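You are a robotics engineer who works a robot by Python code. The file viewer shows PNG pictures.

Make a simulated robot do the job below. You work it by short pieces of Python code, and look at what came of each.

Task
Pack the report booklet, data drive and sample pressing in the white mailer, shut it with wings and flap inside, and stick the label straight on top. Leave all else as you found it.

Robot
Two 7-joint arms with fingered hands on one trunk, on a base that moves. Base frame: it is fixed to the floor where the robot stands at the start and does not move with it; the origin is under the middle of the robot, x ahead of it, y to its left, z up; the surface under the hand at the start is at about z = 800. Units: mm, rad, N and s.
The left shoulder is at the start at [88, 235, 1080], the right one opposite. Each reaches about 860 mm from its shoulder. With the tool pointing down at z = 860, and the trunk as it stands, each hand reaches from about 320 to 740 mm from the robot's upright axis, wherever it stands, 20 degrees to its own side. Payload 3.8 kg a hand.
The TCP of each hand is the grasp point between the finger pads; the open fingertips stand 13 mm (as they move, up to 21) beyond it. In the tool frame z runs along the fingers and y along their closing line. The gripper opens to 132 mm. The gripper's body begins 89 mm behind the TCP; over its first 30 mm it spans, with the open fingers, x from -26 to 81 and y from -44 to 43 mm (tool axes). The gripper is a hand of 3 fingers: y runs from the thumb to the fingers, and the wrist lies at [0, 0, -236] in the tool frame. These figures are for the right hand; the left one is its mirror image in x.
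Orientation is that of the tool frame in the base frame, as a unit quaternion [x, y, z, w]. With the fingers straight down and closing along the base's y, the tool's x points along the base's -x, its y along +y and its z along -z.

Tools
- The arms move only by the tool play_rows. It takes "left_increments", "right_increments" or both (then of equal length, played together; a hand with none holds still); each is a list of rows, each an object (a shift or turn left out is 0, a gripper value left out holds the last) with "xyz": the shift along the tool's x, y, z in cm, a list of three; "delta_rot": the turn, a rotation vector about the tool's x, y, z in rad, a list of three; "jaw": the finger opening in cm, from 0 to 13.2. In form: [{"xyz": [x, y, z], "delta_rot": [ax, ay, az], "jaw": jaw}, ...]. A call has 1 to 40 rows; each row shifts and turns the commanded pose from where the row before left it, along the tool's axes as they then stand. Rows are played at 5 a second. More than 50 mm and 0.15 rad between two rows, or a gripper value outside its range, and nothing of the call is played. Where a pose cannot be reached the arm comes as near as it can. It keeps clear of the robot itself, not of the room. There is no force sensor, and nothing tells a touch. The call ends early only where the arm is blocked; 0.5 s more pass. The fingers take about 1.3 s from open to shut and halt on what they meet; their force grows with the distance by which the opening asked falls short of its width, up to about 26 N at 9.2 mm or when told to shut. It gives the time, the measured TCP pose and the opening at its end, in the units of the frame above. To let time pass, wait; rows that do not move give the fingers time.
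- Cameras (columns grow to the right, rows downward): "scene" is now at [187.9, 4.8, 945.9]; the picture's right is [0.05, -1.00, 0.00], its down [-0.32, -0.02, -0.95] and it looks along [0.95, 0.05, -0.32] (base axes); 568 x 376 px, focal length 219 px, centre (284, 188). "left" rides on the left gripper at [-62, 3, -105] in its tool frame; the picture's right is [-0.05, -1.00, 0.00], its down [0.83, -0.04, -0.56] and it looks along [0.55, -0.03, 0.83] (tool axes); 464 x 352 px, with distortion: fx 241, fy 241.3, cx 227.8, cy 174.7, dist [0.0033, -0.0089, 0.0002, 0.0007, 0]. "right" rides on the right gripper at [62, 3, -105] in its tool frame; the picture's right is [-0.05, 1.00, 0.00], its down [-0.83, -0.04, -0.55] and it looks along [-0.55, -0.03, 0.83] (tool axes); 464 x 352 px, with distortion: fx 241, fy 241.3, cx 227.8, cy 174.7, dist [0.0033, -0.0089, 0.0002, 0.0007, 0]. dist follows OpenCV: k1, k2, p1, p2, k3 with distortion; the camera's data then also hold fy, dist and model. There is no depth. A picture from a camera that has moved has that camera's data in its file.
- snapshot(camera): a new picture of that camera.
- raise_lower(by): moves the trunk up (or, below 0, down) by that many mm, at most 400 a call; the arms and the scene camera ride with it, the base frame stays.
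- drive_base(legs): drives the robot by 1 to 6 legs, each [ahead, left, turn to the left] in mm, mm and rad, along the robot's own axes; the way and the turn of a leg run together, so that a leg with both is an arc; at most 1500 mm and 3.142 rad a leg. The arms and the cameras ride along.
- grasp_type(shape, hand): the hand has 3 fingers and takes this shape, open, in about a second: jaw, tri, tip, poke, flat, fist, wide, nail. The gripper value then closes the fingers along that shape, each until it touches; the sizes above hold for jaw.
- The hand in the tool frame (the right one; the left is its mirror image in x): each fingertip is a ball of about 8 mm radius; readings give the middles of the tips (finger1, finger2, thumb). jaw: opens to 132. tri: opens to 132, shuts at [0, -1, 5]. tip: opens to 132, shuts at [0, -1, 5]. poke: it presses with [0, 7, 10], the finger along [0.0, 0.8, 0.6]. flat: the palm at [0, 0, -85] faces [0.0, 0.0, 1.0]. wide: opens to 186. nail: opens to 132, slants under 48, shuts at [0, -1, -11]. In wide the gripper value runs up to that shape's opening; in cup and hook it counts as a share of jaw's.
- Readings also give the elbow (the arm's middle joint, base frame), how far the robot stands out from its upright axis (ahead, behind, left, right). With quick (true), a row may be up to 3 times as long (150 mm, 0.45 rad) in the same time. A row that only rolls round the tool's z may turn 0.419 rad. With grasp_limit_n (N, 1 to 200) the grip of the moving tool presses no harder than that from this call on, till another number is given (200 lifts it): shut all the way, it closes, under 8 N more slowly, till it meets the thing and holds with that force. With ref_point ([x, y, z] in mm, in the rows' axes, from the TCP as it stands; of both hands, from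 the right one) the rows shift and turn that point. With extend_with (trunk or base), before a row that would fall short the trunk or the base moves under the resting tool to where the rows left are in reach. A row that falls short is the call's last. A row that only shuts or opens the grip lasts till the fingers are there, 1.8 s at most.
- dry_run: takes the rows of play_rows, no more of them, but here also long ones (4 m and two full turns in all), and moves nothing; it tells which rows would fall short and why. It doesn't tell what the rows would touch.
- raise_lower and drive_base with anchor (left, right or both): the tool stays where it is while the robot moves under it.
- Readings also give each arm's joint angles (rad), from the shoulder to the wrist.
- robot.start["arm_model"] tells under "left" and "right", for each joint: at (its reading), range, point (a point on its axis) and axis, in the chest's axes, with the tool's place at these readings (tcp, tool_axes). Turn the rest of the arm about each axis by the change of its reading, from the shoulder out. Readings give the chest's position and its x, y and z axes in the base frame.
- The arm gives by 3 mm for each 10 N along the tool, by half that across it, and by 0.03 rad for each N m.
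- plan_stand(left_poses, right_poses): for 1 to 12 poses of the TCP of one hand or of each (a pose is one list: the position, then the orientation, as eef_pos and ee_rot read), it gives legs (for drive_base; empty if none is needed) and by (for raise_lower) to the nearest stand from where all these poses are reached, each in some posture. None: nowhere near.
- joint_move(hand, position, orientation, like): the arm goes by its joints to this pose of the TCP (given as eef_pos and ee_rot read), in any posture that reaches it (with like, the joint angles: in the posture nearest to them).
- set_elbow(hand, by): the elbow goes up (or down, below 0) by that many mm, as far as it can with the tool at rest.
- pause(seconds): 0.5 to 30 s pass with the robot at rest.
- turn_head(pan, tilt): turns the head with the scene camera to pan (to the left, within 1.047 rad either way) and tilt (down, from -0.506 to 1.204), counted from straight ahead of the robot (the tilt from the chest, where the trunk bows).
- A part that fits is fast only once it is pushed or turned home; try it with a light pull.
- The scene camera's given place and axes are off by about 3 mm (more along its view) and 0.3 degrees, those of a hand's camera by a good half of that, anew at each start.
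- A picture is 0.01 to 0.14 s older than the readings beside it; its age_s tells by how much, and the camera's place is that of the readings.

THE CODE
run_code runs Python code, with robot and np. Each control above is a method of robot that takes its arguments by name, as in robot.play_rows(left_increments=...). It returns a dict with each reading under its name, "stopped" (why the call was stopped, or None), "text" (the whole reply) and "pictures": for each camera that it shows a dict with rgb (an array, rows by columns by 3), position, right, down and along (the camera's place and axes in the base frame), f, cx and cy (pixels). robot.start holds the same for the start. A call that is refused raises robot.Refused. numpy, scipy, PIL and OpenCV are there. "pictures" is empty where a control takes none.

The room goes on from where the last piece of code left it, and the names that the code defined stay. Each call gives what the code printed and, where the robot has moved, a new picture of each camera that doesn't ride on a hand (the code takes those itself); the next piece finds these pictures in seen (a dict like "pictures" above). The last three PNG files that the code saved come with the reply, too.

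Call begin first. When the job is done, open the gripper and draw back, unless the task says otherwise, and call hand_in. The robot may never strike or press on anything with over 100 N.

Request:
begin()

```text
The code runs in /workdir/runs/start0.
time_s: 0.0
left_eef_pos: [428.3, 96.3, 985.9]
left_ee_rot: [0.0, 1.0, -0.001, 0.0]
left_finger_gap: 131.8
left_shape: jaw
left_fingertips: [[-12.4, 74.5, 5.4], [12.2, 73.1, 4.6], [0.7, -75.4, 3.8]]
left_joint angles: [1.902, 0.925, -0.827, 1.96, -1.361, 1.96, -0.063]
left_elbow: [382.8, 366.1, 1098.9]
right_eef_pos: [396.2, -189.6, 968.3]
right_ee_rot: [0.001, 1.0, 0.0, 0.002]
right_finger_gap: 131.8
right_shape: jaw
right_fingertips: [[12.4, 74.6, 4.2], [-12.4, 74.0, 5.4], [-0.5, -75.3, 3.2]]
right_joint angles: [1.677, 1.208, -0.641, 2.189, 1.843, -1.957, -0.157]
right_elbow: [324.5, -457.2, 1085.3]
trunk travel left (down, up): [-375.0, 107.0]
robot x, y, heading: [-2.3, 0.4, 0.003]
stands out: [516.0, 280.0, 437.0, 528.0]
chest position: [42.1, -0.2, 1074.2]
chest axes: [[0.8929, 0.0, -0.4503], [0.0, 1.0, 0.0], [0.4503, 0.0, 0.8929]]
head pan, tilt: [0.052, 0.328]
at 0 s; pictures: scene
```

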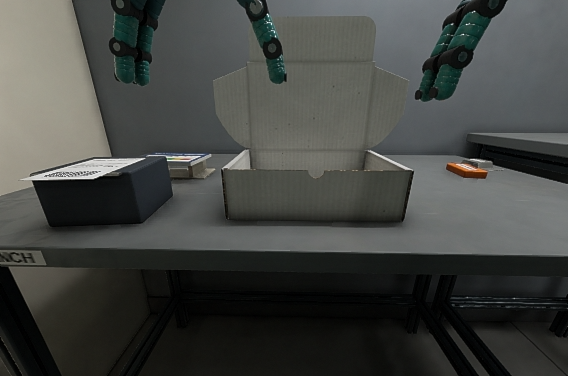

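```python
from PIL import Image
import json
print(robot.start.keys())
print(robot.start['text'])
print(robot.start['arm_model'])
def save(p,name,s=2):
    im=Image.fromarray(p['rgb'])
    im=im.resize((im.width*s,im.height*s),Image.LANCZOS)
    im.save(name)
P={}
for c in ['scene','left','right']:
    r=robot.snapshot(camera=c)
    p=r['pictures'][c]; P[c]=p
    print({k:v for k,v in p.items() if k!='rgb'})
    save(p,c+'.png',2)
```

```text
dict_keys(['stopped', 'text', 'time_s', 'left_eef_pos', 'left_ee_rot', 'left_finger_gap', 'left_shape', 'left_fingertips', 'left_joint angles', 'left_elbow', 'right_eef_pos', 'right_ee_rot', 'right_finger_gap', 'right_shape', 'right_fingertips', 'right_joint angles', 'right_elbow', 'trunk travel left (down, up)', 'robot x, y, heading', 'stands out', 'chest position', 'chest axes', 'head pan, tilt', 'pictures', 'arm_model'])
time_s: 0.0
left_eef_pos: [428.3, 96.3, 985.9]
left_ee_rot: [0.0, 1.0, -0.001, 0.0]
left_finger_gap: 131.8
left_shape: jaw
left_fingertips: [[-12.4, 74.5, 5.4], [12.2, 73.1, 4.6], [0.7, -75.4, 3.8]]
left_joint angles: [1.902, 0.925, -0.827, 1.96, -1.361, 1.96, -0.063]
left_elbow: [382.8, 366.1, 1098.9]
right_eef_pos: [396.2, -189.6, 968.3]
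right_ee_rot: [0.001, 1.0, 0.0, 0.002]
right_finger_gap: 131.8
right_shape: jaw
right_fingertips: [[12.4, 74.6, 4.2], [-12.4, 74.0, 5.4], [-0.5, -75.3, 3.2]]
right_joint angles: [1.677, 1.208, -0.641, 2.189, 1.843, -1.957, -0.157]
right_elbow: [324.5, -457.2, 1085.3]
trunk travel left (down, up): [-375.0, 107.0]
robot x, y, heading: [-2.3, 0.4, 0.003]
stands out: [516.0, 280.0, 437.0, 528.0]
chest position: [42.1, -0.2, 1074.2]
chest axes: [[0.8929, 0.0, -0.4503], [0.0, 1.0, 0.0], [0.4503, 0.0, 0.8929]]
head pan, tilt: [0.052, 0.328]
{'left': {'at': [1.90276, 0.92485, -0.82729, 1.96018, -1.36066, 1.95966, -0.06318], 'range': [[-1.15192, 2.96706], [-0.40143, 2.56563], [-2.56563, 2.56563], [0.03491, 2.51327], [-2.86234, 2.86234], [-2.00713, 2.00713], [-3.00197, 3.00197]], 'point': [[20.0, 173.9, 0.0], [39.3, 234.9, 25.8], [113.5, 281.4, 67.0], [292.0, 366.2, 179.8], [303.8, 282.4, 232.6], [279.8, 95.5, 306.4], [304.6, 95.5, 257.3]], 'axis': [[0.0, -0.9553, -0.2955], [-0.3259, -0.2794, 0.9032], [-0.7668, -0.4807, -0.4254], [0.6142, -0.3569, -0.7038], [0.1185, 0.9235, -0.3649], [0.8911, 0.0632, 0.4493], [-0.4502, 0.0, 0.8929]], 'slides': [False, False, False, False, False, False, False], 'tcp': [386.2, 95.5, 95.4], 'tool_axes': [[-0.8929, 0.0, -0.4502], [0.0, 1.0, 0.0], [0.4502, 0.0, -0.8929]]}, 'right': {'at': [1.67709, 1.20777, -0.64001, 2.18829, 1.84377, -1.95739, -0.15638], 'range': [[-1.15192, 2.96706], [-0.40143, 2.56563], [-2.56563, 2.56563], [0.03491, 2.51327], [-2.86234, 2.86234], [-2.00713, 2.00713], [-3.00197, 3.00197]], 'point': [[20.0, -173.9, 0.0], [40.3, -236.2, 21.6], [99.5, -307.2, 50.1], [248.9, -455.0, 137.5], [266.2, -375.2, 194.8], [257.7, -190.0, 275.8], [282.6, -190.0, 226.8]], 'axis': [[0.0, -0.9553, 0.2955], [0.106, -0.2939, -0.95], [0.612, -0.7337,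 0.2952], [-0.6919, -0.316, 0.6492], [-0.0421, 0.9153, 0.4006], [0.8806, -0.1554, 0.4477], [0.4531, -0.0008, -0.8915]], 'slides': [False, False, False, False, False, False, False], 'tcp': [364.8, -190.2, 65.1], 'tool_axes': [[-0.8915, -0.0003, -0.4531], [0.0001, 1.0, -0.0009], [0.4531, -0.0008, -0.8915]]}}
{'position': array([187.9,   4.8, 945.9]), 'right': array([ 0.0515, -0.9987,  0.    ]), 'down': array([-0.3224, -0.0166, -0.9465]), 'along': array([ 0.9452,  0.0487, -0.3228]), 'f': 218.8, 'cx': 284.0, 'cy': 188.0, 'age_s': 0.031}
{'position': array([ 489.1,   98.9, 1089.8]), 'right': array([ 0.0511, -0.9986, -0.0017]), 'down': array([-0.8307, -0.0435,  0.555 ]), 'along': array([-0.5543, -0.0269, -0.8319]), 'f': 241.0, 'cx': 227.8, 'cy': 174.7, 'fy': 241.3, 'dist': array([ 0.0033, -0.0089,  0.0002,  0.0007,  0.    ]), 'model': 'radial', 'age_s': 0.02}
{'position': array([ 334.4, -185.2, 1073.8]), 'right': array([ 0.0519,  0.9987, -0.0011]), 'down': array([ 0.8279, -0.0425,  0.5593]), 'along': array([ 0.5585, -0.03  , -0.829 ]), 'f': 241.0, 'cx': 227.8, 'cy': 174.7, 'fy': 241.3, 'dist': array([ 0.0033, -0.0089,  0.0002,  0.0007,  0.    ]), 'model': 'radial', 'age_s': 0.034}
at 0 s; pictures: scene.png, left.png, right.png
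```

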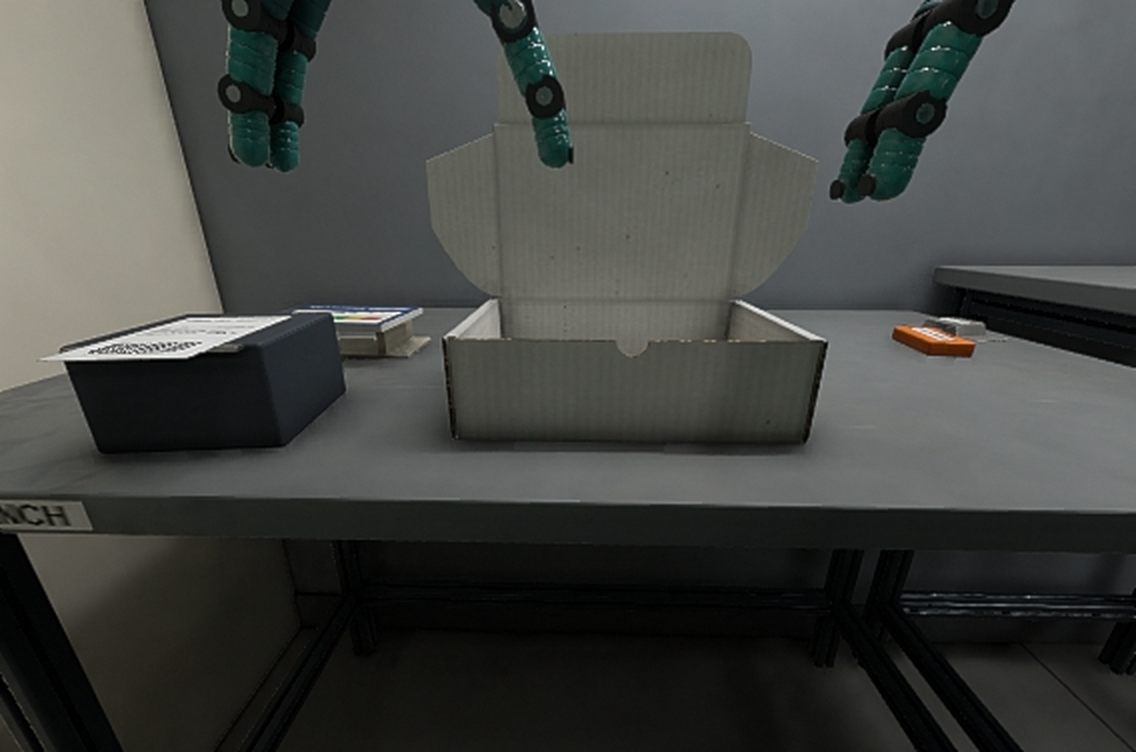

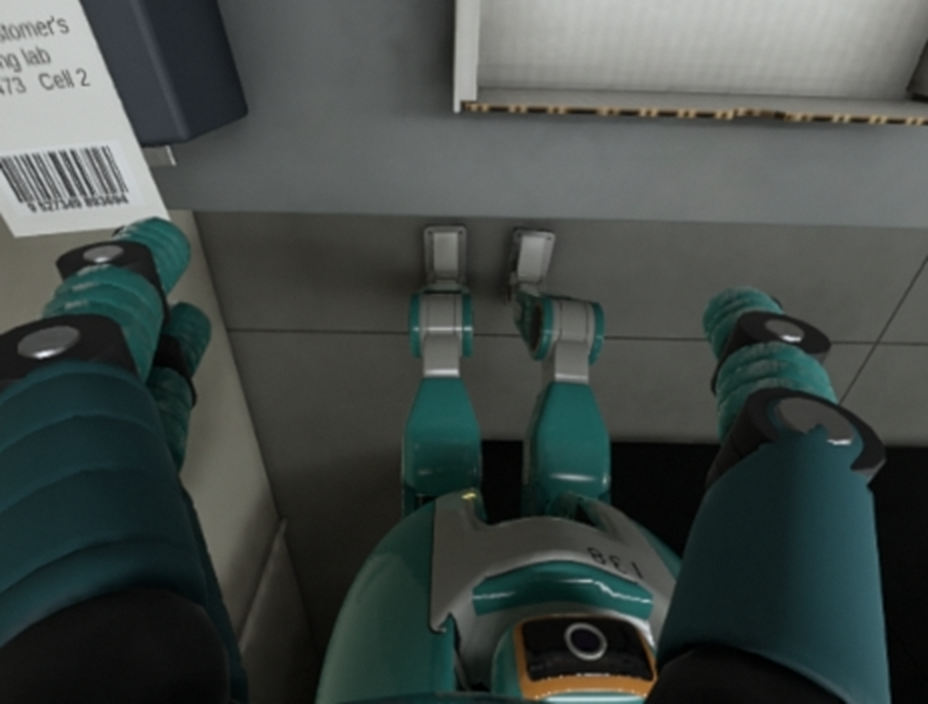

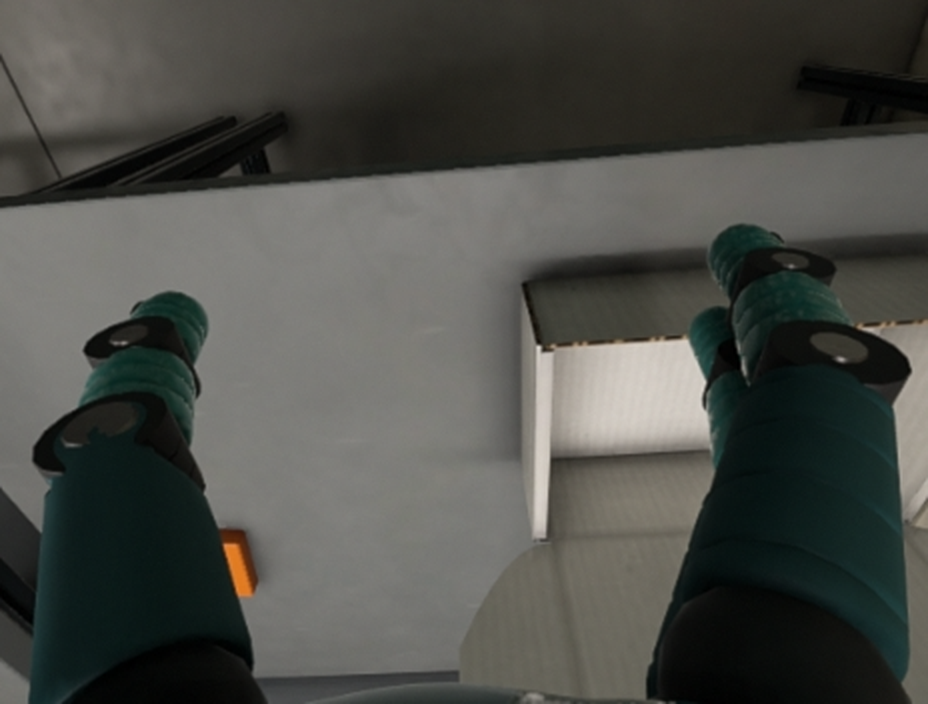

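```python
import cv2
from scipy.spatial.transform import Rotation as Rot, Slerp
from PIL import ImageDraw
np.set_printoptions(precision=3,suppress=True,linewidth=150)
S=dict(robot.start)
def upd(r):
    for k,v in r.items():
        if k not in('pictures',): S[k]=v
    if r.get('stopped'): print('STOPPED:',r['stopped'])
    return r
def pose(h): return np.array(S[h+'_eef_pos'],float), Rot.from_quat(S[h+'_ee_rot'])
def snap(c,name=None,s=2):
    r=robot.snapshot(camera=c); p=r['pictures'][c]
    if name: save(p,name+'.png',s); P[name]=p
    return p
def ray(p,u,v):
    if 'dist' in p:
        K=np.array([[p['f'],0,p['cx']],[0,p['fy'],p['cy']],[0,0,1]])
        x,y=cv2.undistortPoints(np.array([[[u,v]]],float),K,np.array(p['dist']))[0,0]
    else:
        x=(u-p['cx'])/p['f']; y=(v-p['cy'])/p['f']
    d=np.array(p['along'])+x*np.array(p['right'])+y*np.array(p['down'])
    return np.array(p['position'],float), d/np.linalg.norm(d)
def onz(p,u,v,z,s=1):
    o,d=ray(p,(u+0.5)/s-0.5 if s!=1 else u,(v+0.5)/s-0.5 if s!=1 else v); return o+d*(z-o[2])/d[2]
def onplane(p,u,v,p0,n,s=1):
    o,d=ray(p,(u+0.5)/s-0.5,(v+0.5)/s-0.5); n=np.array(n,float); return o+d*((np.array(p0)-o)@n)/(d@n)
def proj(p,X):
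    X=np.atleast_2d(np.array(X,float))-p['position']
    z=X@p['along']; x=X@p['right']/z; y=X@p['down']/z
    if 'dist' in p:
        k1,k2,p1,p2,k3=p['dist']; r2=x*x+y*y; q=1+k1*r2+k2*r2*r2
        x,y=x*q+2*p1*x*y+p2*(r2+2*x*x), y*q+p1*(r2+2*y*y)+2*p2*x*y
    return np.stack([p['cx']+p['f']*x,p['cy']+p.get('fy',p['f'])*y],1)
def tri(obs):
    A=np.zeros((3,3));b=np.zeros(3);L=[]
    for p,u,v,s in obs:
        o,d=ray(p,(u+0.5)/s-0.5,(v+0.5)/s-0.5); M=np.eye(3)-np.outer(d,d);A+=M;b+=M@o;L.append((M,o))
    X=np.linalg.solve(A,b)
    return X,[round(float(np.linalg.norm(M@(X-o))),1) for M,o in L]
def crop(p,name,box,s=5,gain=1.0,grid=10):
    u0,v0,u1,v1=box
    a=p['rgb'][v0:v1,u0:u1].astype(float)
    a=np.clip(a*gain,0,255).astype(np.uint8)
    im=Image.fromarray(a).resize(((u1-u0)*s,(v1-v0)*s),Image.BICUBIC)
    d=ImageDraw.Draw(im)
    if grid:
        for u in range((u0//grid+1)*grid,u1,grid):
            x=(u-u0+0.5)*s; d.line([(x,0),(x,6)],fill=(255,255,0)); 
            if u%(2*grid)==0: d.text((x-8,7),str(u),fill=(255,255,0))
        for v in range((v0//grid+1)*grid,v1,grid):
            y=(v-v0+0.5)*s; d.line([(0,y),(6,y)],fill=(255,255,0)); 
            if v%(2*grid)==0: d.text((8,y-5),str(v),fill=(255,255,0))
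    im.save(name+'.png')
def show():
    for h in('left','right'):
        p,R=pose(h); M=R.as_matrix()
        print(h,p,'x',M[:,0],'y',M[:,1],'z',M[:,2],'gap',S[h+'_finger_gap'],'q',S[h+'_joint angles'])
    print('t',S['time_s'],'base',S['robot x, y, heading'],'trunk',S['trunk travel left (down, up)'])
r=upd(robot.raise_lower(by=105)); print(r['text'])
r=upd(robot.turn_head(pan=0.0,tilt=0.5)); 
p=snap('scene','s1',2); print({k:v for k,v in p.items() if k!='rgb'})
```

```text
time_s: 1.9
left_eef_pos: [429.9, 95.2, 1089.5]
left_ee_rot: [0.0, 1.0, 0.001, -0.004]
left_finger_gap: 131.8
left_shape: jaw
left_fingertips: [[-12.4, 74.5, 5.4], [12.2, 73.1, 4.6], [0.7, -75.4, 3.8]]
left_joint angles: [1.618, 0.81, -0.934, 1.735, -1.438, 1.89, -0.276]
left_elbow: [324.4, 358.4, 1231.0]
right_eef_pos: [397.6, -189.6, 1070.3]
right_ee_rot: [-0.001, 1.0, -0.001, -0.001]
right_finger_gap: 131.8
right_shape: jaw
right_fingertips: [[12.4, 74.6, 4.2], [-12.4, 74.0, 5.4], [-0.5, -75.3, 3.2]]
right_joint angles: [1.384, 1.044, -0.738, 1.974, 1.71, -1.948, -0.335]
right_elbow: [276.0, -440.1, 1193.9]
trunk travel left (down, up): [-480.0, 2.0]
robot x, y, heading: [-2.3, 0.4, 0.003]
stands out: [518.0, 280.0, 428.0, 513.0]
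chest position: [-14.7, 1.1, 1182.6]
chest axes: [[0.9912, 0.0, -0.1321], [0.0, 1.0, 0.0001], [0.1321, -0.0001, 0.9912]]
head pan, tilt: [0.052, 0.328]
{'position': array([ 199.2,   -0.1, 1068.2]), 'right': array([-0.001, -1.   ,  0.   ]), 'down': array([-0.478,  0.001, -0.878]), 'along': array([ 0.878, -0.001, -0.478]), 'f': 218.8, 'cx': 284.0, 'cy': 188.0, 'age_s': 0.025}
at 3 s; pictures: scene, s1.png
```

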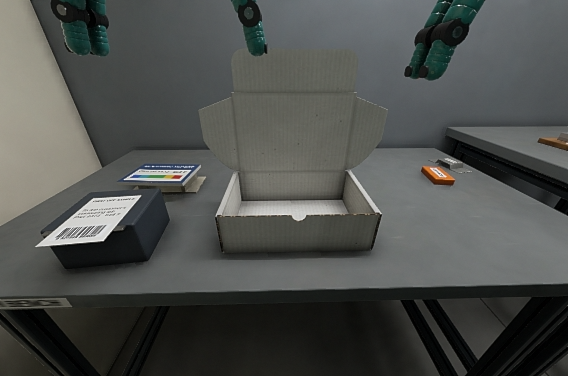

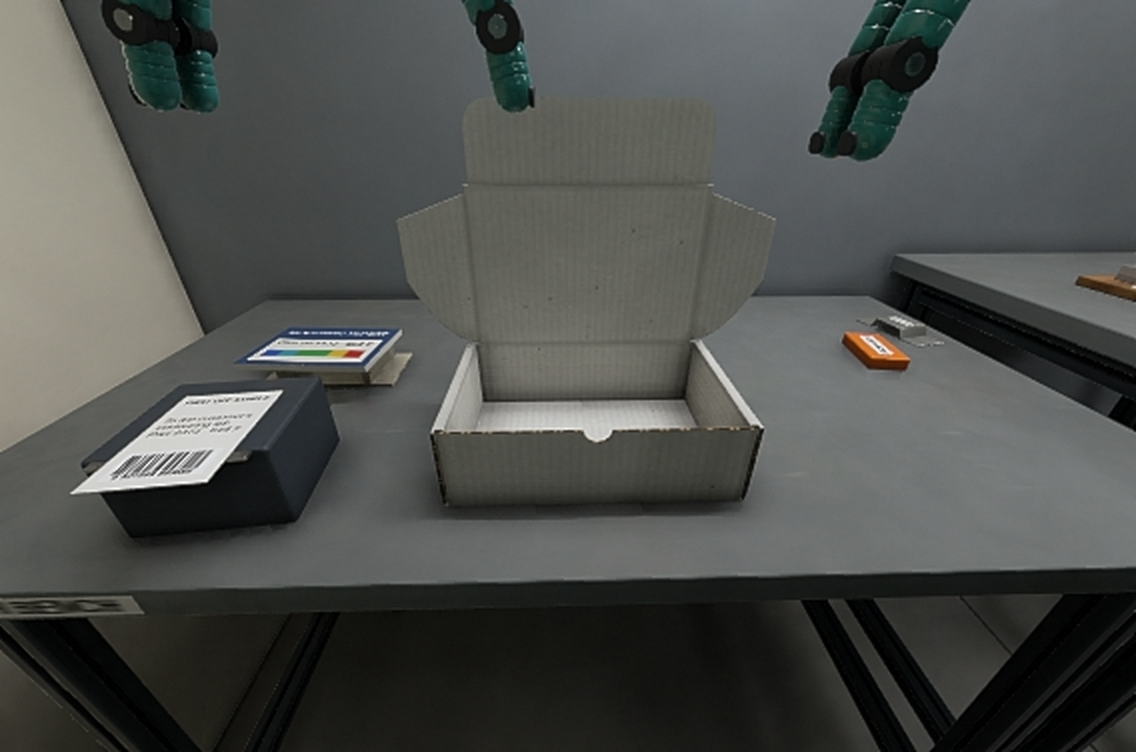

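```python
crop(P['s1'],'a',(20,140,230,290),5,1.3)
crop(P['s1'],'b',(400,120,568,220),6,1.3)
upd(robot.turn_head(pan=-0.7,tilt=0.45)); p=snap('scene','s2',2)
upd(robot.turn_head(pan=0,tilt=0.5))
```

```text
at 6 s; pictures: scene, a.png, b.png, s2.png
```

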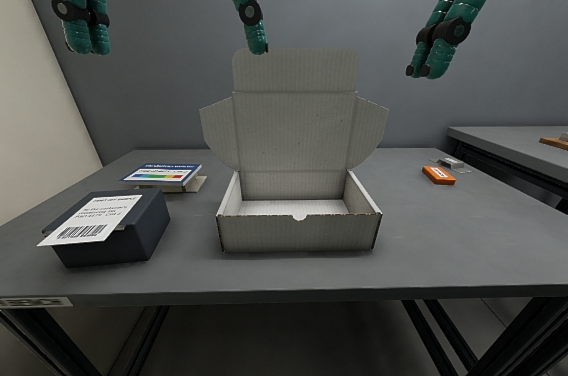

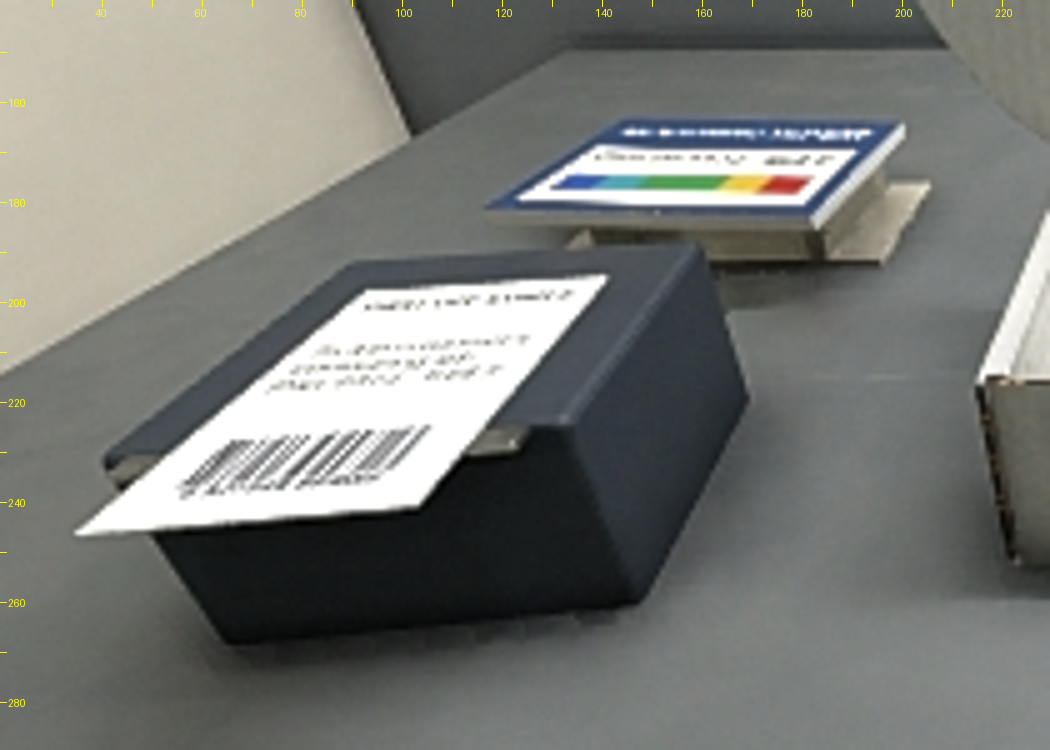

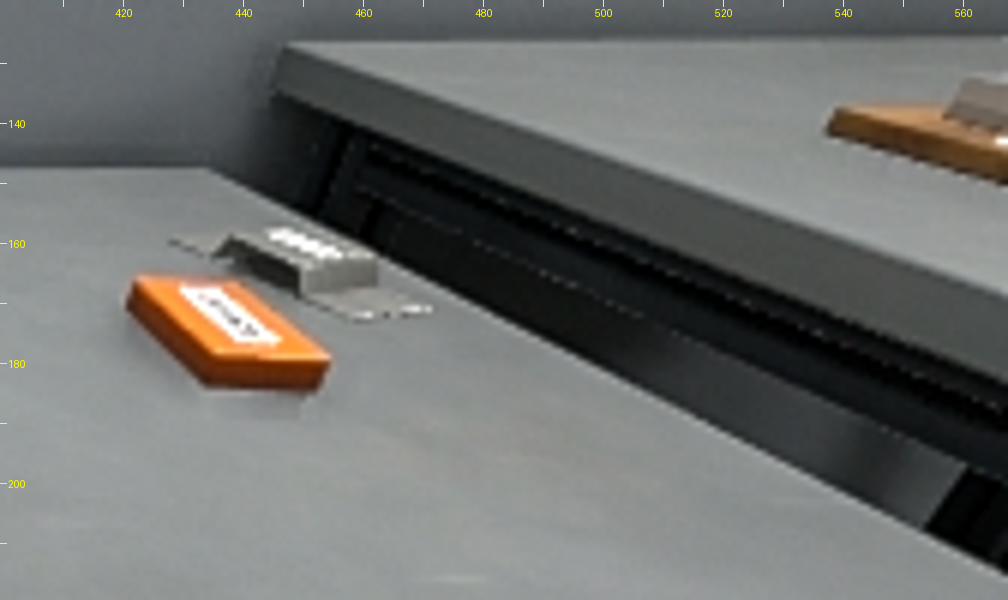

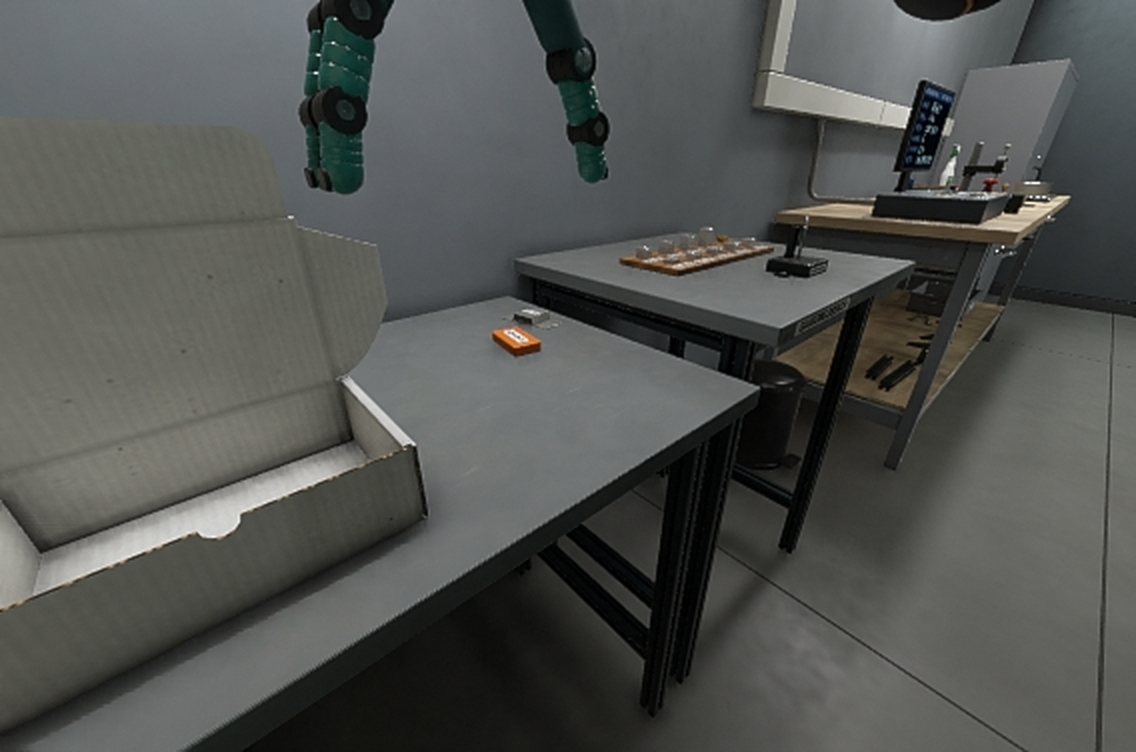

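```python
a,b=P['scene'],P['s1']
pts={'front bot L':((455,438),(445,505)),'front bot R':((808,443),(745,501)),'front top L':((444,339),(431,434)),'front top R':((827,341),(763,428)),
'hinge L':((497,298),(476,341)),'hinge R':((735,300),(697,339)),'lid top L':((496,124),(465,185)),'lid top R':((748,123),(711,184)),
'wingtip L':((426,161),(398,220)),'wingtip R':((818,160),(776,219)),'flap top mid':((625,32),(590,98)),
'label FL':((37,359),(71,493)),'label FR':((188,358),(208,483)),'label BR':((291,316),(282,390)),'label BL':((190,318),(186,395)),
'book FR':((381,324),(364,366)),'book BR':((423,308),(401,329)),'drive FR':((975,343),(910,360)),'drive BL':((893,327),(844,332)),
'disp bot FR':((284,446),(295,521)),'disp bot FL':((100,453),(131,537))}
for k,(p1,p2) in pts.items():
    print(k,tri([(a,*p1,2),(b,*p2,2)]))
for k,uv in {'tbl front L':(0,593),'tbl front R':(1136,566),'back L':(268,299),'back R':(870,295),'press':(900,330)}.items(): print(k,onz(b,*uv,800,2))
```

```text
front bot L (array([464.334, 100.514, 803.733]), [0.5, 0.5])
front bot R (array([ 467.159, -146.267,  804.952]), [0.1, 0.1])
front top L (array([462.242, 100.721, 876.698]), [0.2, 0.2])
front top R (array([ 469.284, -146.715,  876.811]), [0.1, 0.1])
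hinge L (array([626.523,  98.725, 878.413]), [0.8, 0.8])
hinge R (array([ 634.966, -139.423,  876.996]), [0.4, 0.4])
lid top L (array([ 619.613,   90.829, 1031.781]), [0.0, 0.0])
lid top R (array([ 627.614, -128.989, 1031.885]), [0.2, 0.2])
wingtip L (array([ 618.161,  155.471, 1002.562]), [0.5, 0.5])
wingtip R (array([ 626.183, -193.366, 1002.127]), [0.1, 0.1])
flap top mid (array([ 618.175,  -18.585, 1096.64 ]), [0.6, 0.6])
label FL (array([399.146, 302.258, 878.714]), [0.2, 0.2])
label FR (array([409.277, 226.842, 877.432]), [0.2, 0.2])
label BR (array([523.267, 244.818, 878.64 ]), [0.2, 0.2])
label BL (array([516.609, 322.983, 877.556]), [0.3, 0.3])
book FR (array([620.334, 220.248, 851.819]), [0.2, 0.2])
book BR (array([732.036, 218.225, 848.792]), [0.2, 0.2])
drive FR (array([ 696.656, -434.155,  820.739]), [0.1, 0.1])
drive BL (array([ 796.403, -406.852,  817.184]), [0.0, 0.0])
disp bot FR (array([448.367, 215.465, 802.656]), [0.1, 0.1])
disp bot FL (array([432.261, 331.172, 802.885]), [0.3, 0.3])
tbl front L [388.077 381.35  800.   ]
tbl front R [ 408.241 -405.352  800.   ]
back L [999.406 569.2   800.   ]
back R [1022.117 -587.743  800.   ]
press [ 845.37  -528.299  800.   ]
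at 6 s; pictures: none, as the robot has not moved
```

```python
def Rzy(z,y):
    z=np.array(z,float); z/=np.linalg.norm(z); y=np.array(y,float); y=y-z*(y@z); y/=np.linalg.norm(y)
    return Rot.from_matrix(np.stack([np.cross(y,z),y,z],1))
def Rz(a): return Rot.from_rotvec([0,0,a])
def Rx(a): return Rot.from_rotvec([a,0,0])
def Ry(a): return Rot.from_rotvec([0,a,0])
DOWN={'right':Rzy([0,0,-1],[0,1,0]),'left':Rzy([0,0,-1],[0,-1,0])}
def interp(p0,R0,p1,R1,n,smooth=True):
    sl=Slerp([0,1],Rot.concatenate([R0,R1])); out=[]
    for i in range(1,n+1):
        t=i/n
        if smooth and n>=4: t=0.5*t+0.5*(3*t*t-2*t**3)
        out.append((p0+(p1-p0)*t,sl(min(1,t))))
    return out
def nrows(p0,R0,p1,R1,step,rstep):
    return max(1,int(np.ceil(max(np.linalg.norm(p1-p0)/step,(R0.inv()*R1).magnitude()/rstep))))
def torows(p,R,path,jaws=None):
    rows=[]
    for i,(q,Q) in enumerate(path):
        row={'xyz':[float(x) for x in R.inv().apply(q-p)/10],'delta_rot':[float(x) for x in (R.inv()*Q).as_rotvec()]}
        if jaws is not None and jaws[i] is not None: row['jaw']=float(jaws[i])/10
        rows.append(row); p,R=q,Q
    return rows
CMD={}
def mkpath(h,wps,step,rstep,start=None):
    p,R=start if start else pose(h); path=[]
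    for w in wps:
        q=np.array(w[0],float) if w[0] is not None else p; Q=w[1] if len(w)>1 and w[1] is not None else R
        path+=interp(p,R,q,Q,nrows(p,R,q,Q,step,rstep)); p,R=q,Q
    return path
def play(paths,jaws=None,usecmd=False,**kw):
    n=max(len(v) for v in paths.values()); rows={}
    for h,v in paths.items():
        v=list(v)+[v[-1]]*(n-len(v)); st=CMD[h] if usecmd and h in CMD else pose(h)
        j=None
        if jaws and jaws.get(h) is not None:
            j=jaws[h] if isinstance(jaws[h],list) else [jaws[h]]+[None]*(n-1)
            j=j+[None]*(n-len(j))
        rows[h]=torows(*st,v,j); CMD[h]=v[-1]
    for i in range(0,n,40):
        r=upd(robot.play_rows(**{h+'_increments':rows[h][i:i+40] for h in rows},**kw))
        if r.get('stopped'): 
            print(r['text'][:600]); break
    for h in paths:
        p,R=pose(h); print(h,'at',p,'err',p-CMD[h][0],'rot err %.3f'%(R.inv()*CMD[h][1]).magnitude(),'gap',S[h+'_finger_gap'])
    return r
def go(h,*wps,step=30,rstep=0.1,jaw=None,usecmd=False,**kw):
    return play({h:mkpath(h,wps,step,rstep,CMD[h] if usecmd else None)},{h:jaw},usecmd,**kw)
def dry(h,*wps):
    p,R=pose(h); path=[]
    for w in wps:
        q=np.array(w[0],float) if w[0] is not None else p; Q=w[1] if len(w)>1 and w[1] is not None else R
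        path.append((q,Q)); p,R=q,Q
    r=robot.dry_run(**{h+'_increments':torows(*pose(h),path)}); print(r['text']); return r
def grip(h,mm,n=1,**kw):
    r=upd(robot.play_rows(**{h+'_increments':[{'jaw':mm/10}]+[{}]*(n-1)},**kw)); print(h,'gap',S[h+'_finger_gap'],S[h+'_fingertips']); return r
AM=robot.start['arm_model']
def fk(h,q,chest=None):
    m=AM[h]; R=np.eye(3); t=np.zeros(3); pts=[]
    for i in range(7):
        pt=np.array(m['point'][i]); ax=np.array(m['axis'][i]); ax=ax/np.linalg.norm(ax)
        pts.append(R@pt+t)
        Ri=Rot.from_rotvec(ax*(q[i]-m['at'][i])).as_matrix()
        t=t+R@(pt-Ri@pt); R=R@Ri
    c,A=chest if chest else (np.array(S['chest position']),np.array(S['chest axes']).T)
    return A@(R@np.array(m['tcp'])+t)+c, Rot.from_matrix(A@R@np.array(m['tool_axes']).T), np.array([A@x+c for x in pts])
for h in('left','right'):
    p,R,pts=fk(h,S[h+'_joint angles']); print(p,pose(h)[0],(R.inv()*pose(h)[1]).magnitude()); print(pts)
from scipy.optimize import least_squares
def ik(h,p,R,q0=None,chest=None,w=0.5):
    lo,hi=np.array(AM[h]['range']).T; q0=np.clip(np.array(q0 if q0 is not None else S[h+'_joint angles']),lo+.03,hi-.03)
    def f(q):
        a,B,_=fk(h,q,chest); return np.r_[a-p,300*(B*R.inv()).as_rotvec(),w*(q-q0)]
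    s=least_squares(f,q0,bounds=(lo+.02,hi-.02)); e=f(s.x)
    return s.x,np.linalg.norm(e[:3]),np.linalg.norm(e[3:6])/300
dry('right',([620,-450,1000],DOWN['right']),([750,-440,820],None))
dry('left',([450,300,1089],None),([500,300,1050],Rz(1.57)*pose('left')[1]),([550,300,1000],DOWN['left']))
dry('left',([450,300,1089],None),([500,300,1050],Rz(-1.57)*pose('left')[1]),([550,300,1000],DOWN['left']))
```

```text
[ 427.995   96.532 1089.881] [ 428.7   96.5 1091.2] 0.0021158781228161256
[[   2.63   174.3   1178.99 ]
 [  25.501  236.969 1196.561]
 [ 111.359  281.094 1203.447]
 [ 323.641  358.91  1229.194]
 [ 376.159  281.031 1262.758]
 [ 428.421   96.103 1326.201]
 [ 428.357   96.209 1271.191]]
[ 395.166 -189.394 1072.756] [ 396.3 -191.  1073.7] 0.0009419918407516087
[[   2.63  -173.5   1178.99 ]
 [  24.625 -237.549 1192.178]
 [  94.797 -304.098 1189.838]
 [ 277.49  -439.715 1196.068]
 [ 333.487 -366.88  1234.934]
 [ 394.657 -188.871 1309.125]
 [ 394.775 -188.946 1254.158]]
right hand would fall short: row 1, 2 (row 1: the arm is stretched; short by 11.0 mm and 0.0 rad; no clear posture reaches the last pose from here; it does with the base 200.0 mm ahead and 0.0 to the left; with extend_with the robot looks for a place from which the rows are in reach)
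right fingertips at the last pose, as now bent (base frame): [[738.0, -365.0, 815.0], [762.0, -365.0, 815.0], [750.0, -514.0, 815.0]]
every row is in reach
left fingertips at the last pose, as now bent (base frame): [[538.0, 225.0, 995.0], [562.0, 225.0, 995.0], [550.0, 374.0, 996.0]]
left hand would fall short: row 3 (row 3: joint 7 at its end (1 is at the shoulder); short by 47.0 mm and 1.047 rad; another posture of the arm reaches the last pose; with extend_with the robot looks for a place from which the rows are in reach)
left fingertips at the last pose, as now bent (base frame): [[538.0, 225.0, 995.0], [562.0, 225.0, 995.0], [550.0, 374.0, 996.0]]
at 6 s; pictures: scene
```

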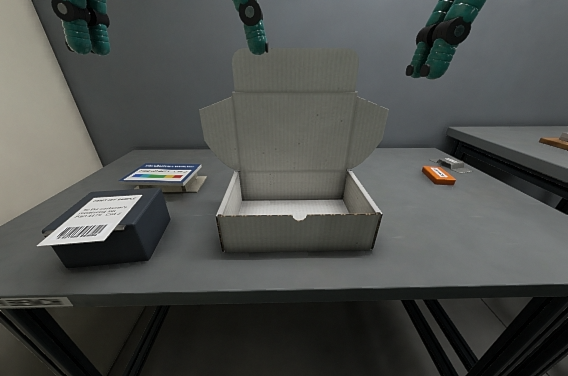

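```python
q=S['right_joint angles']
p,R,pts=fk('left',q); print(p,R.as_matrix())
print(ik('left',np.array([420,280,1090.]),DOWN['left'],q))
print(ik('left',np.array([420,280,1090.]),DOWN['left'],[1.6,0.8,-0.9,1.7,-1.4,1.9,2.8]))
print(ik('left',np.array([420,280,1090.]),DOWN['left'],[1.6,0.8,-0.9,1.7,-1.4,1.9,-2.8]))
for h,ps in {'right':[[750,-430,815],[860,-530,815]],'left':[[675,290,845]]}.items():
    print(robot.plan_stand(**{h+'_poses':[list(p)+list(DOWN[h].as_quat()) for p in ps]})['text'])
```

```text
[ 395.196  190.15  1072.868] [[ 1.    -0.001  0.002]
 [-0.001 -1.     0.002]
 [ 0.002 -0.002 -1.   ]]
(array([ 1.319,  1.229, -0.671,  1.852,  1.711, -1.964, -0.63 ]), np.float64(0.00039948611389867386), np.float64(1.1109638564754745e-06))
(array([ 1.394,  1.283, -0.793,  1.856, -1.386,  1.888,  2.499]), np.float64(0.0006684712464798314), np.float64(1.9248883343098457e-06))
(array([ 1.412,  1.127, -0.709,  2.256, -1.384,  1.987, -2.982]), np.float64(109.8609310613547), np.float64(0.3259621868228417))
legs: [[300.0, -150.0, 0.0]]
by: -100.0
legs: [[150.0, 0.0, 0.0]]
by: -100.0
at 6 s; pictures: scene
```

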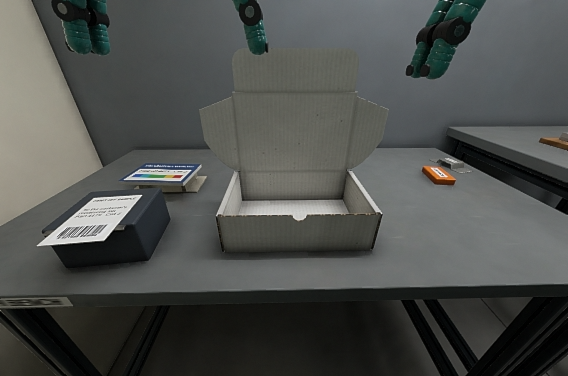

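```python
upd(robot.turn_head(pan=0.9,tilt=0.55)); p=snap('scene','s3',2)
upd(robot.turn_head(pan=0,tilt=1.15)); p=snap('scene','s4',2)
upd(robot.turn_head(pan=0,tilt=0.5))
```

```text
at 10 s; pictures: scene, s3.png, s4.png
```

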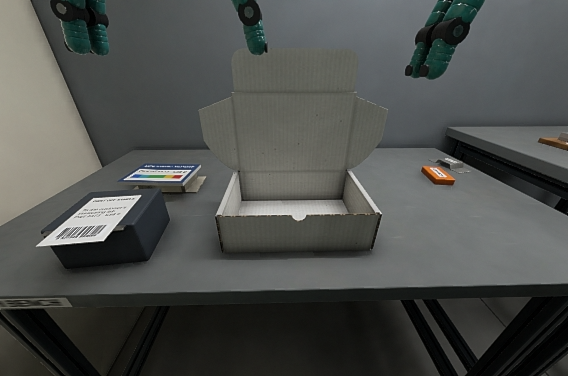

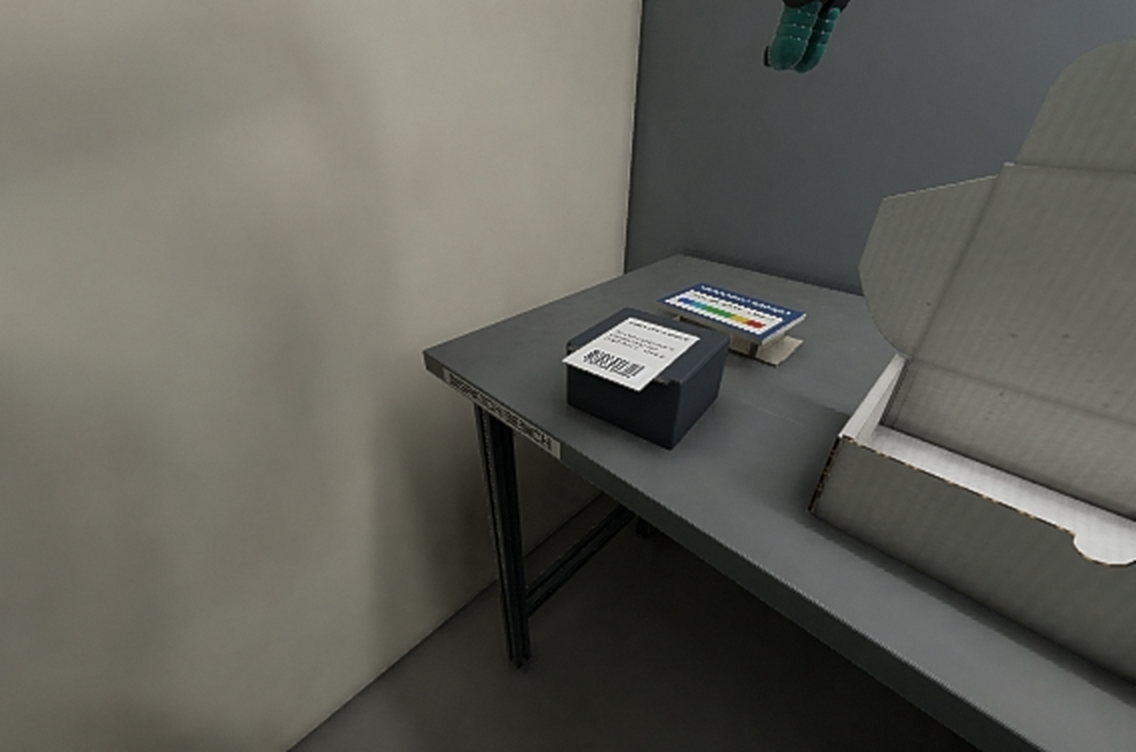

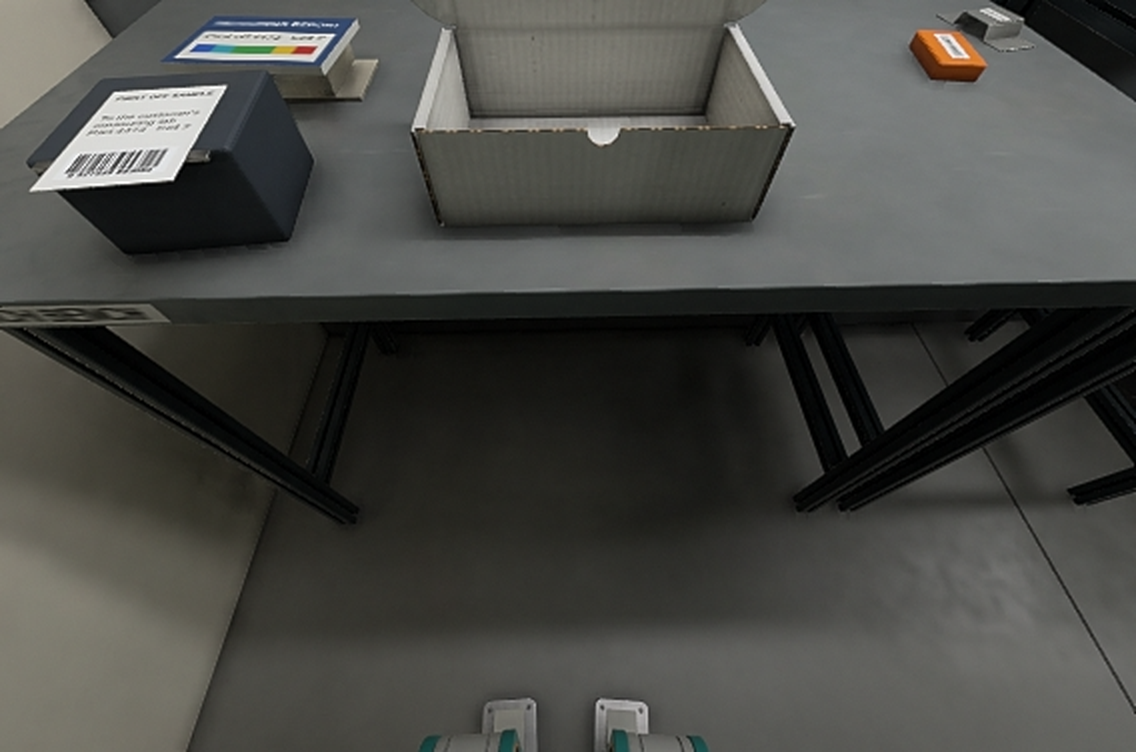

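```python
print(onz(P['s3'],290,750,0,2),onz(P['s3'],495,583,0,2),onz(P['s4'],190,750,0,2))
print('legs',onz(P['s4'],350,520,0,2),onz(P['s4'],800,505,0,2),'feet',onz(P['s4'],510,700,30,2))
go('left',([380,300,1090],None))
try:
    r=upd(robot.joint_move(hand='left',position=[380,300,1090],orientation=list(DOWN['left'].as_quat()),like=[1.3,1.2,-0.67,1.9,1.71,-1.96,-0.63])); print(r['text'])
except robot.Refused as e: print('refused',e)
show()
```

```text
[ 24.061 689.593   0.   ] [518.332 698.084   0.   ] [ 39.288 681.899   0.   ]
legs [446.076 503.389   0.   ] [ 480.029 -543.751    0.   ] feet [113.469 107.369  30.   ]
left at [ 376.6  299.2 1088.7] err [-3.4 -0.8 -1.3] rot err 0.003 gap 131.8
time_s: 18.0
left_eef_pos: [379.9, 300.4, 1090.6]
left_ee_rot: [1.0, 0.0, 0.0, -0.003]
left_finger_gap: 131.8
left_shape: jaw
left_fingertips: [[-12.4, 74.5, 5.4], [12.2, 73.1, 4.6], [0.7, -75.4, 3.8]]
left_joint angles: [1.506, 1.497, -0.981, 2.012, 1.881, -1.742, -0.658]
left_elbow: [179.2, 512.5, 1264.3]
right_eef_pos: [395.9, -189.5, 1073.2]
right_ee_rot: [0.0, 1.0, -0.001, 0.001]
right_finger_gap: 131.8
right_shape: jaw
right_fingertips: [[12.4, 74.6, 4.2], [-12.4, 74.0, 5.4], [-0.5, -75.3, 3.2]]
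right_joint angles: [1.384, 1.045, -0.73, 1.977, 1.71, -1.951, -0.332]
right_elbow: [277.6, -441.3, 1194.9]
trunk travel left (down, up): [-480.0, 2.0]
robot x, y, heading: [-2.3, 0.4, 0.003]
stands out: [442.0, 280.0, 582.0, 513.0]
chest position: [-16.9, 0.4, 1182.3]
chest axes: [[0.9911, 0.0, -0.133], [0.0, 1.0, 0.0], [0.133, 0.0, 0.9911]]
head pan, tilt: [0.0, 0.499]
left [ 379.9  300.4 1090.6] x [1. 0. 0.] y [ 0.    -1.    -0.006] z [ 0.     0.006 -1.   ] gap 131.8 q [1.506, 1.497, -0.981, 2.012, 1.881, -1.742, -0.658]
right [ 395.9 -189.5 1073.2] x [-1.    -0.    -0.002] y [ 0.     1.    -0.002] z [ 0.002 -0.002 -1.   ] gap 131.8 q [1.384, 1.045, -0.73, 1.977, 1.71, -1.951, -0.332]
t 18.0 base [-2.3, 0.4, 0.003] trunk [-480.0, 2.0]
at 18 s; pictures: scene
```

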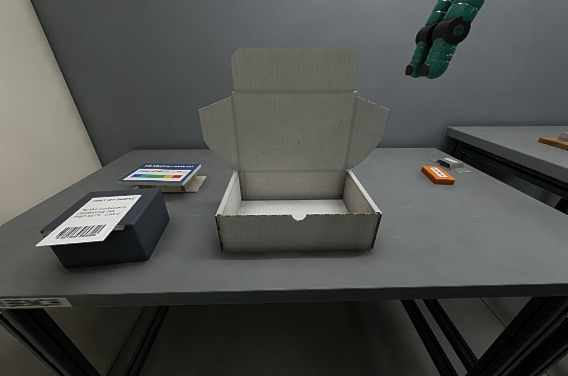

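```python
go('left',([420,280,1000],DOWN['left']))
snap('left','l1')
go('left',([580,280,980],DOWN['left']))
snap('left','l2')
show()
```

```text
left at [420.1 277.9 998.7] err [ 0.1 -2.1 -1.3] rot err 0.007 gap 131.8
left at [578.9 281.1 980.7] err [-1.1  1.1  0.7] rot err 0.002 gap 131.8
left [578.9 281.1 980.7] x [ 1.    -0.002  0.   ] y [-0.002 -1.     0.   ] z [ 0. -0. -1.] gap 131.8 q [1.485, 0.929, -1.122, 1.136, 1.539, -1.642, -1.059]
right [ 395.8 -189.4 1073.3] x [-1.    -0.002 -0.002] y [-0.002  1.    -0.002] z [ 0.002 -0.002 -1.   ] gap 131.8 q [1.384, 1.045, -0.73, 1.977, 1.71, -1.953, -0.332]
t 20.9 base [-2.3, 0.4, 0.003] trunk [-480.0, 2.0]
at 21 s; pictures: scene, l1.png, l2.png
```

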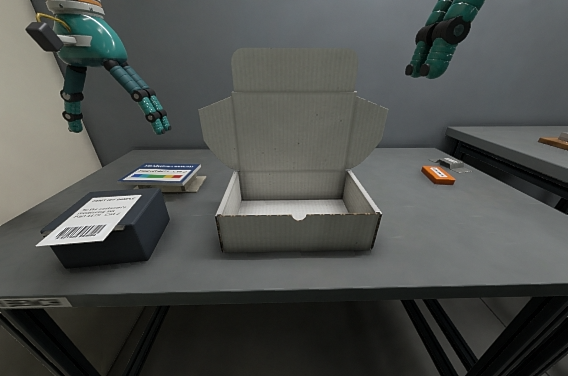

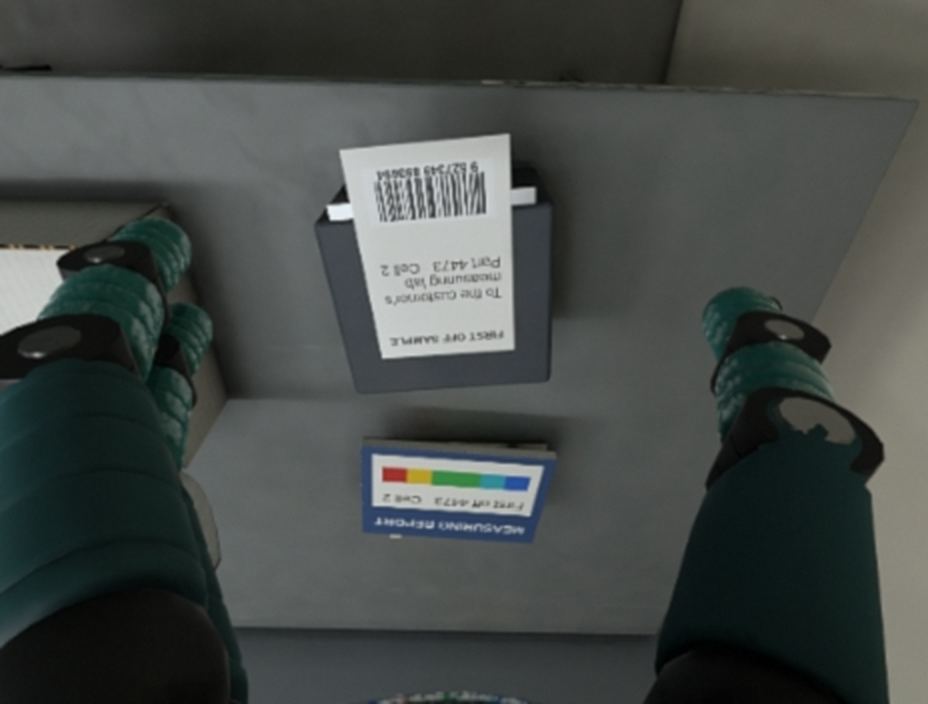

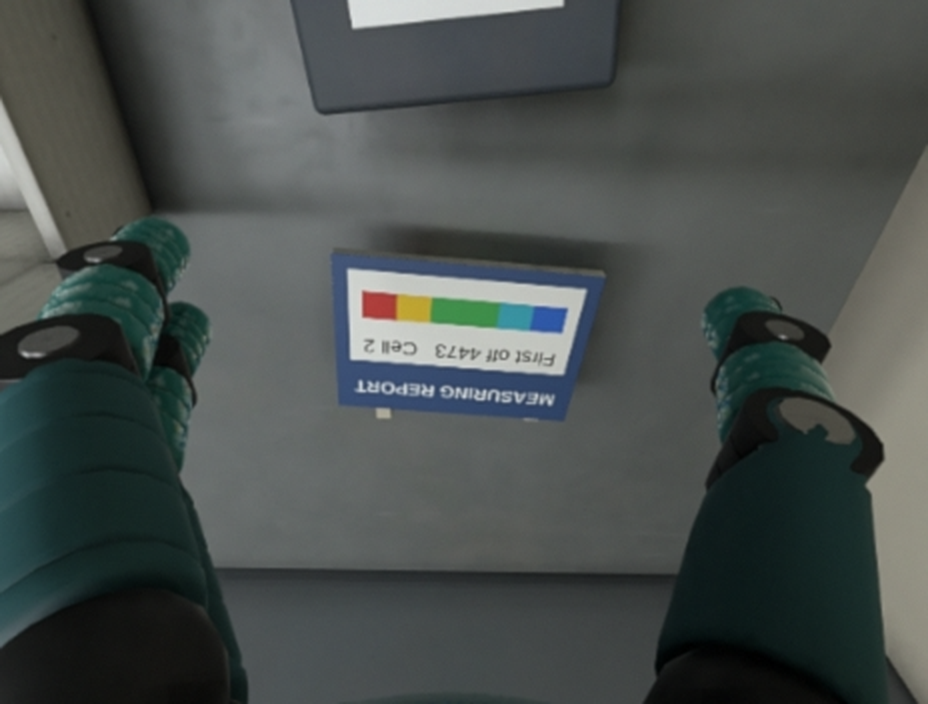

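```python
a,b,c=P['l1'],P['l2'],P['s1']
B={}
for k,(p1,p2,p3) in {'FR':((361,446),(332,254),(364,365)),'FL':((556,459),(606,277),(233,362)),'BL':((532,543),(565,420),(287,328)),'BR':((363,533),(339,405),(399,328))}.items():
    X,e=tri([(a,*p1,2),(b,*p2,2),(c,*p3,2)]); B[k]=X; print(k,X,e,tri([(a,*p1,2),(b,*p2,2)]))
print(np.linalg.norm(B['FR']-B['FL']),np.linalg.norm(B['BR']-B['BL']),np.linalg.norm(B['FR']-B['BR']),np.linalg.norm(B['FL']-B['BL']))
L={}
for k,(p1,p3) in {'FR':((340,150),(208,483)),'FL':((510,134),(71,493)),'BL':((514,349),(186,395)),'BR':((382,358),(282,390))}.items():
    X,e=tri([(a,*p1,2),(c,*p3,2)]); L[k]=X; print(k,X,e)
print(tri([(a,514,349,2),(b,564,7,2)]),tri([(a,382,358,2),(b,351,29,2)]))
crop(P['scene'],'a',(130,140,230,195),10,1.5)
crop(P['s3'],'b',(310,130,420,195),9,1.3)
```

```text
FR [615.107 218.139 853.655] [2.8, 1.2, 1.8] (array([620.051, 216.286, 844.94 ]), [0.1, 0.1])
FL [619.784 360.58  854.754] [3.3, 1.6, 2.0] (array([626.268, 364.059, 844.002]), [0.1, 0.1])
BL [718.367 356.757 855.29 ] [1.9, 1.9, 1.0] (array([729.467, 359.642, 845.21 ]), [0.0, 0.0])
BR [713.972 213.962 855.688] [2.6, 1.0, 1.8] (array([723.619, 211.713, 845.8  ]), [0.4, 0.4])
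142.52255048270686 142.86344692178596 98.97350843177334 98.65790592472945
FR [405.916 224.923 879.136] [1.4, 1.4]
FL [395.365 298.829 881.119] [1.4, 1.4]
BL [504.565 312.898 883.126] [2.0, 2.0]
BR [514.668 240.01  882.227] [1.5, 1.5]
(array([509.181, 315.337, 872.851]), [0.2, 0.2]) (array([519.578, 238.856, 873.087]), [0.5, 0.5])
at 21 s; pictures: a.png, b.png
```

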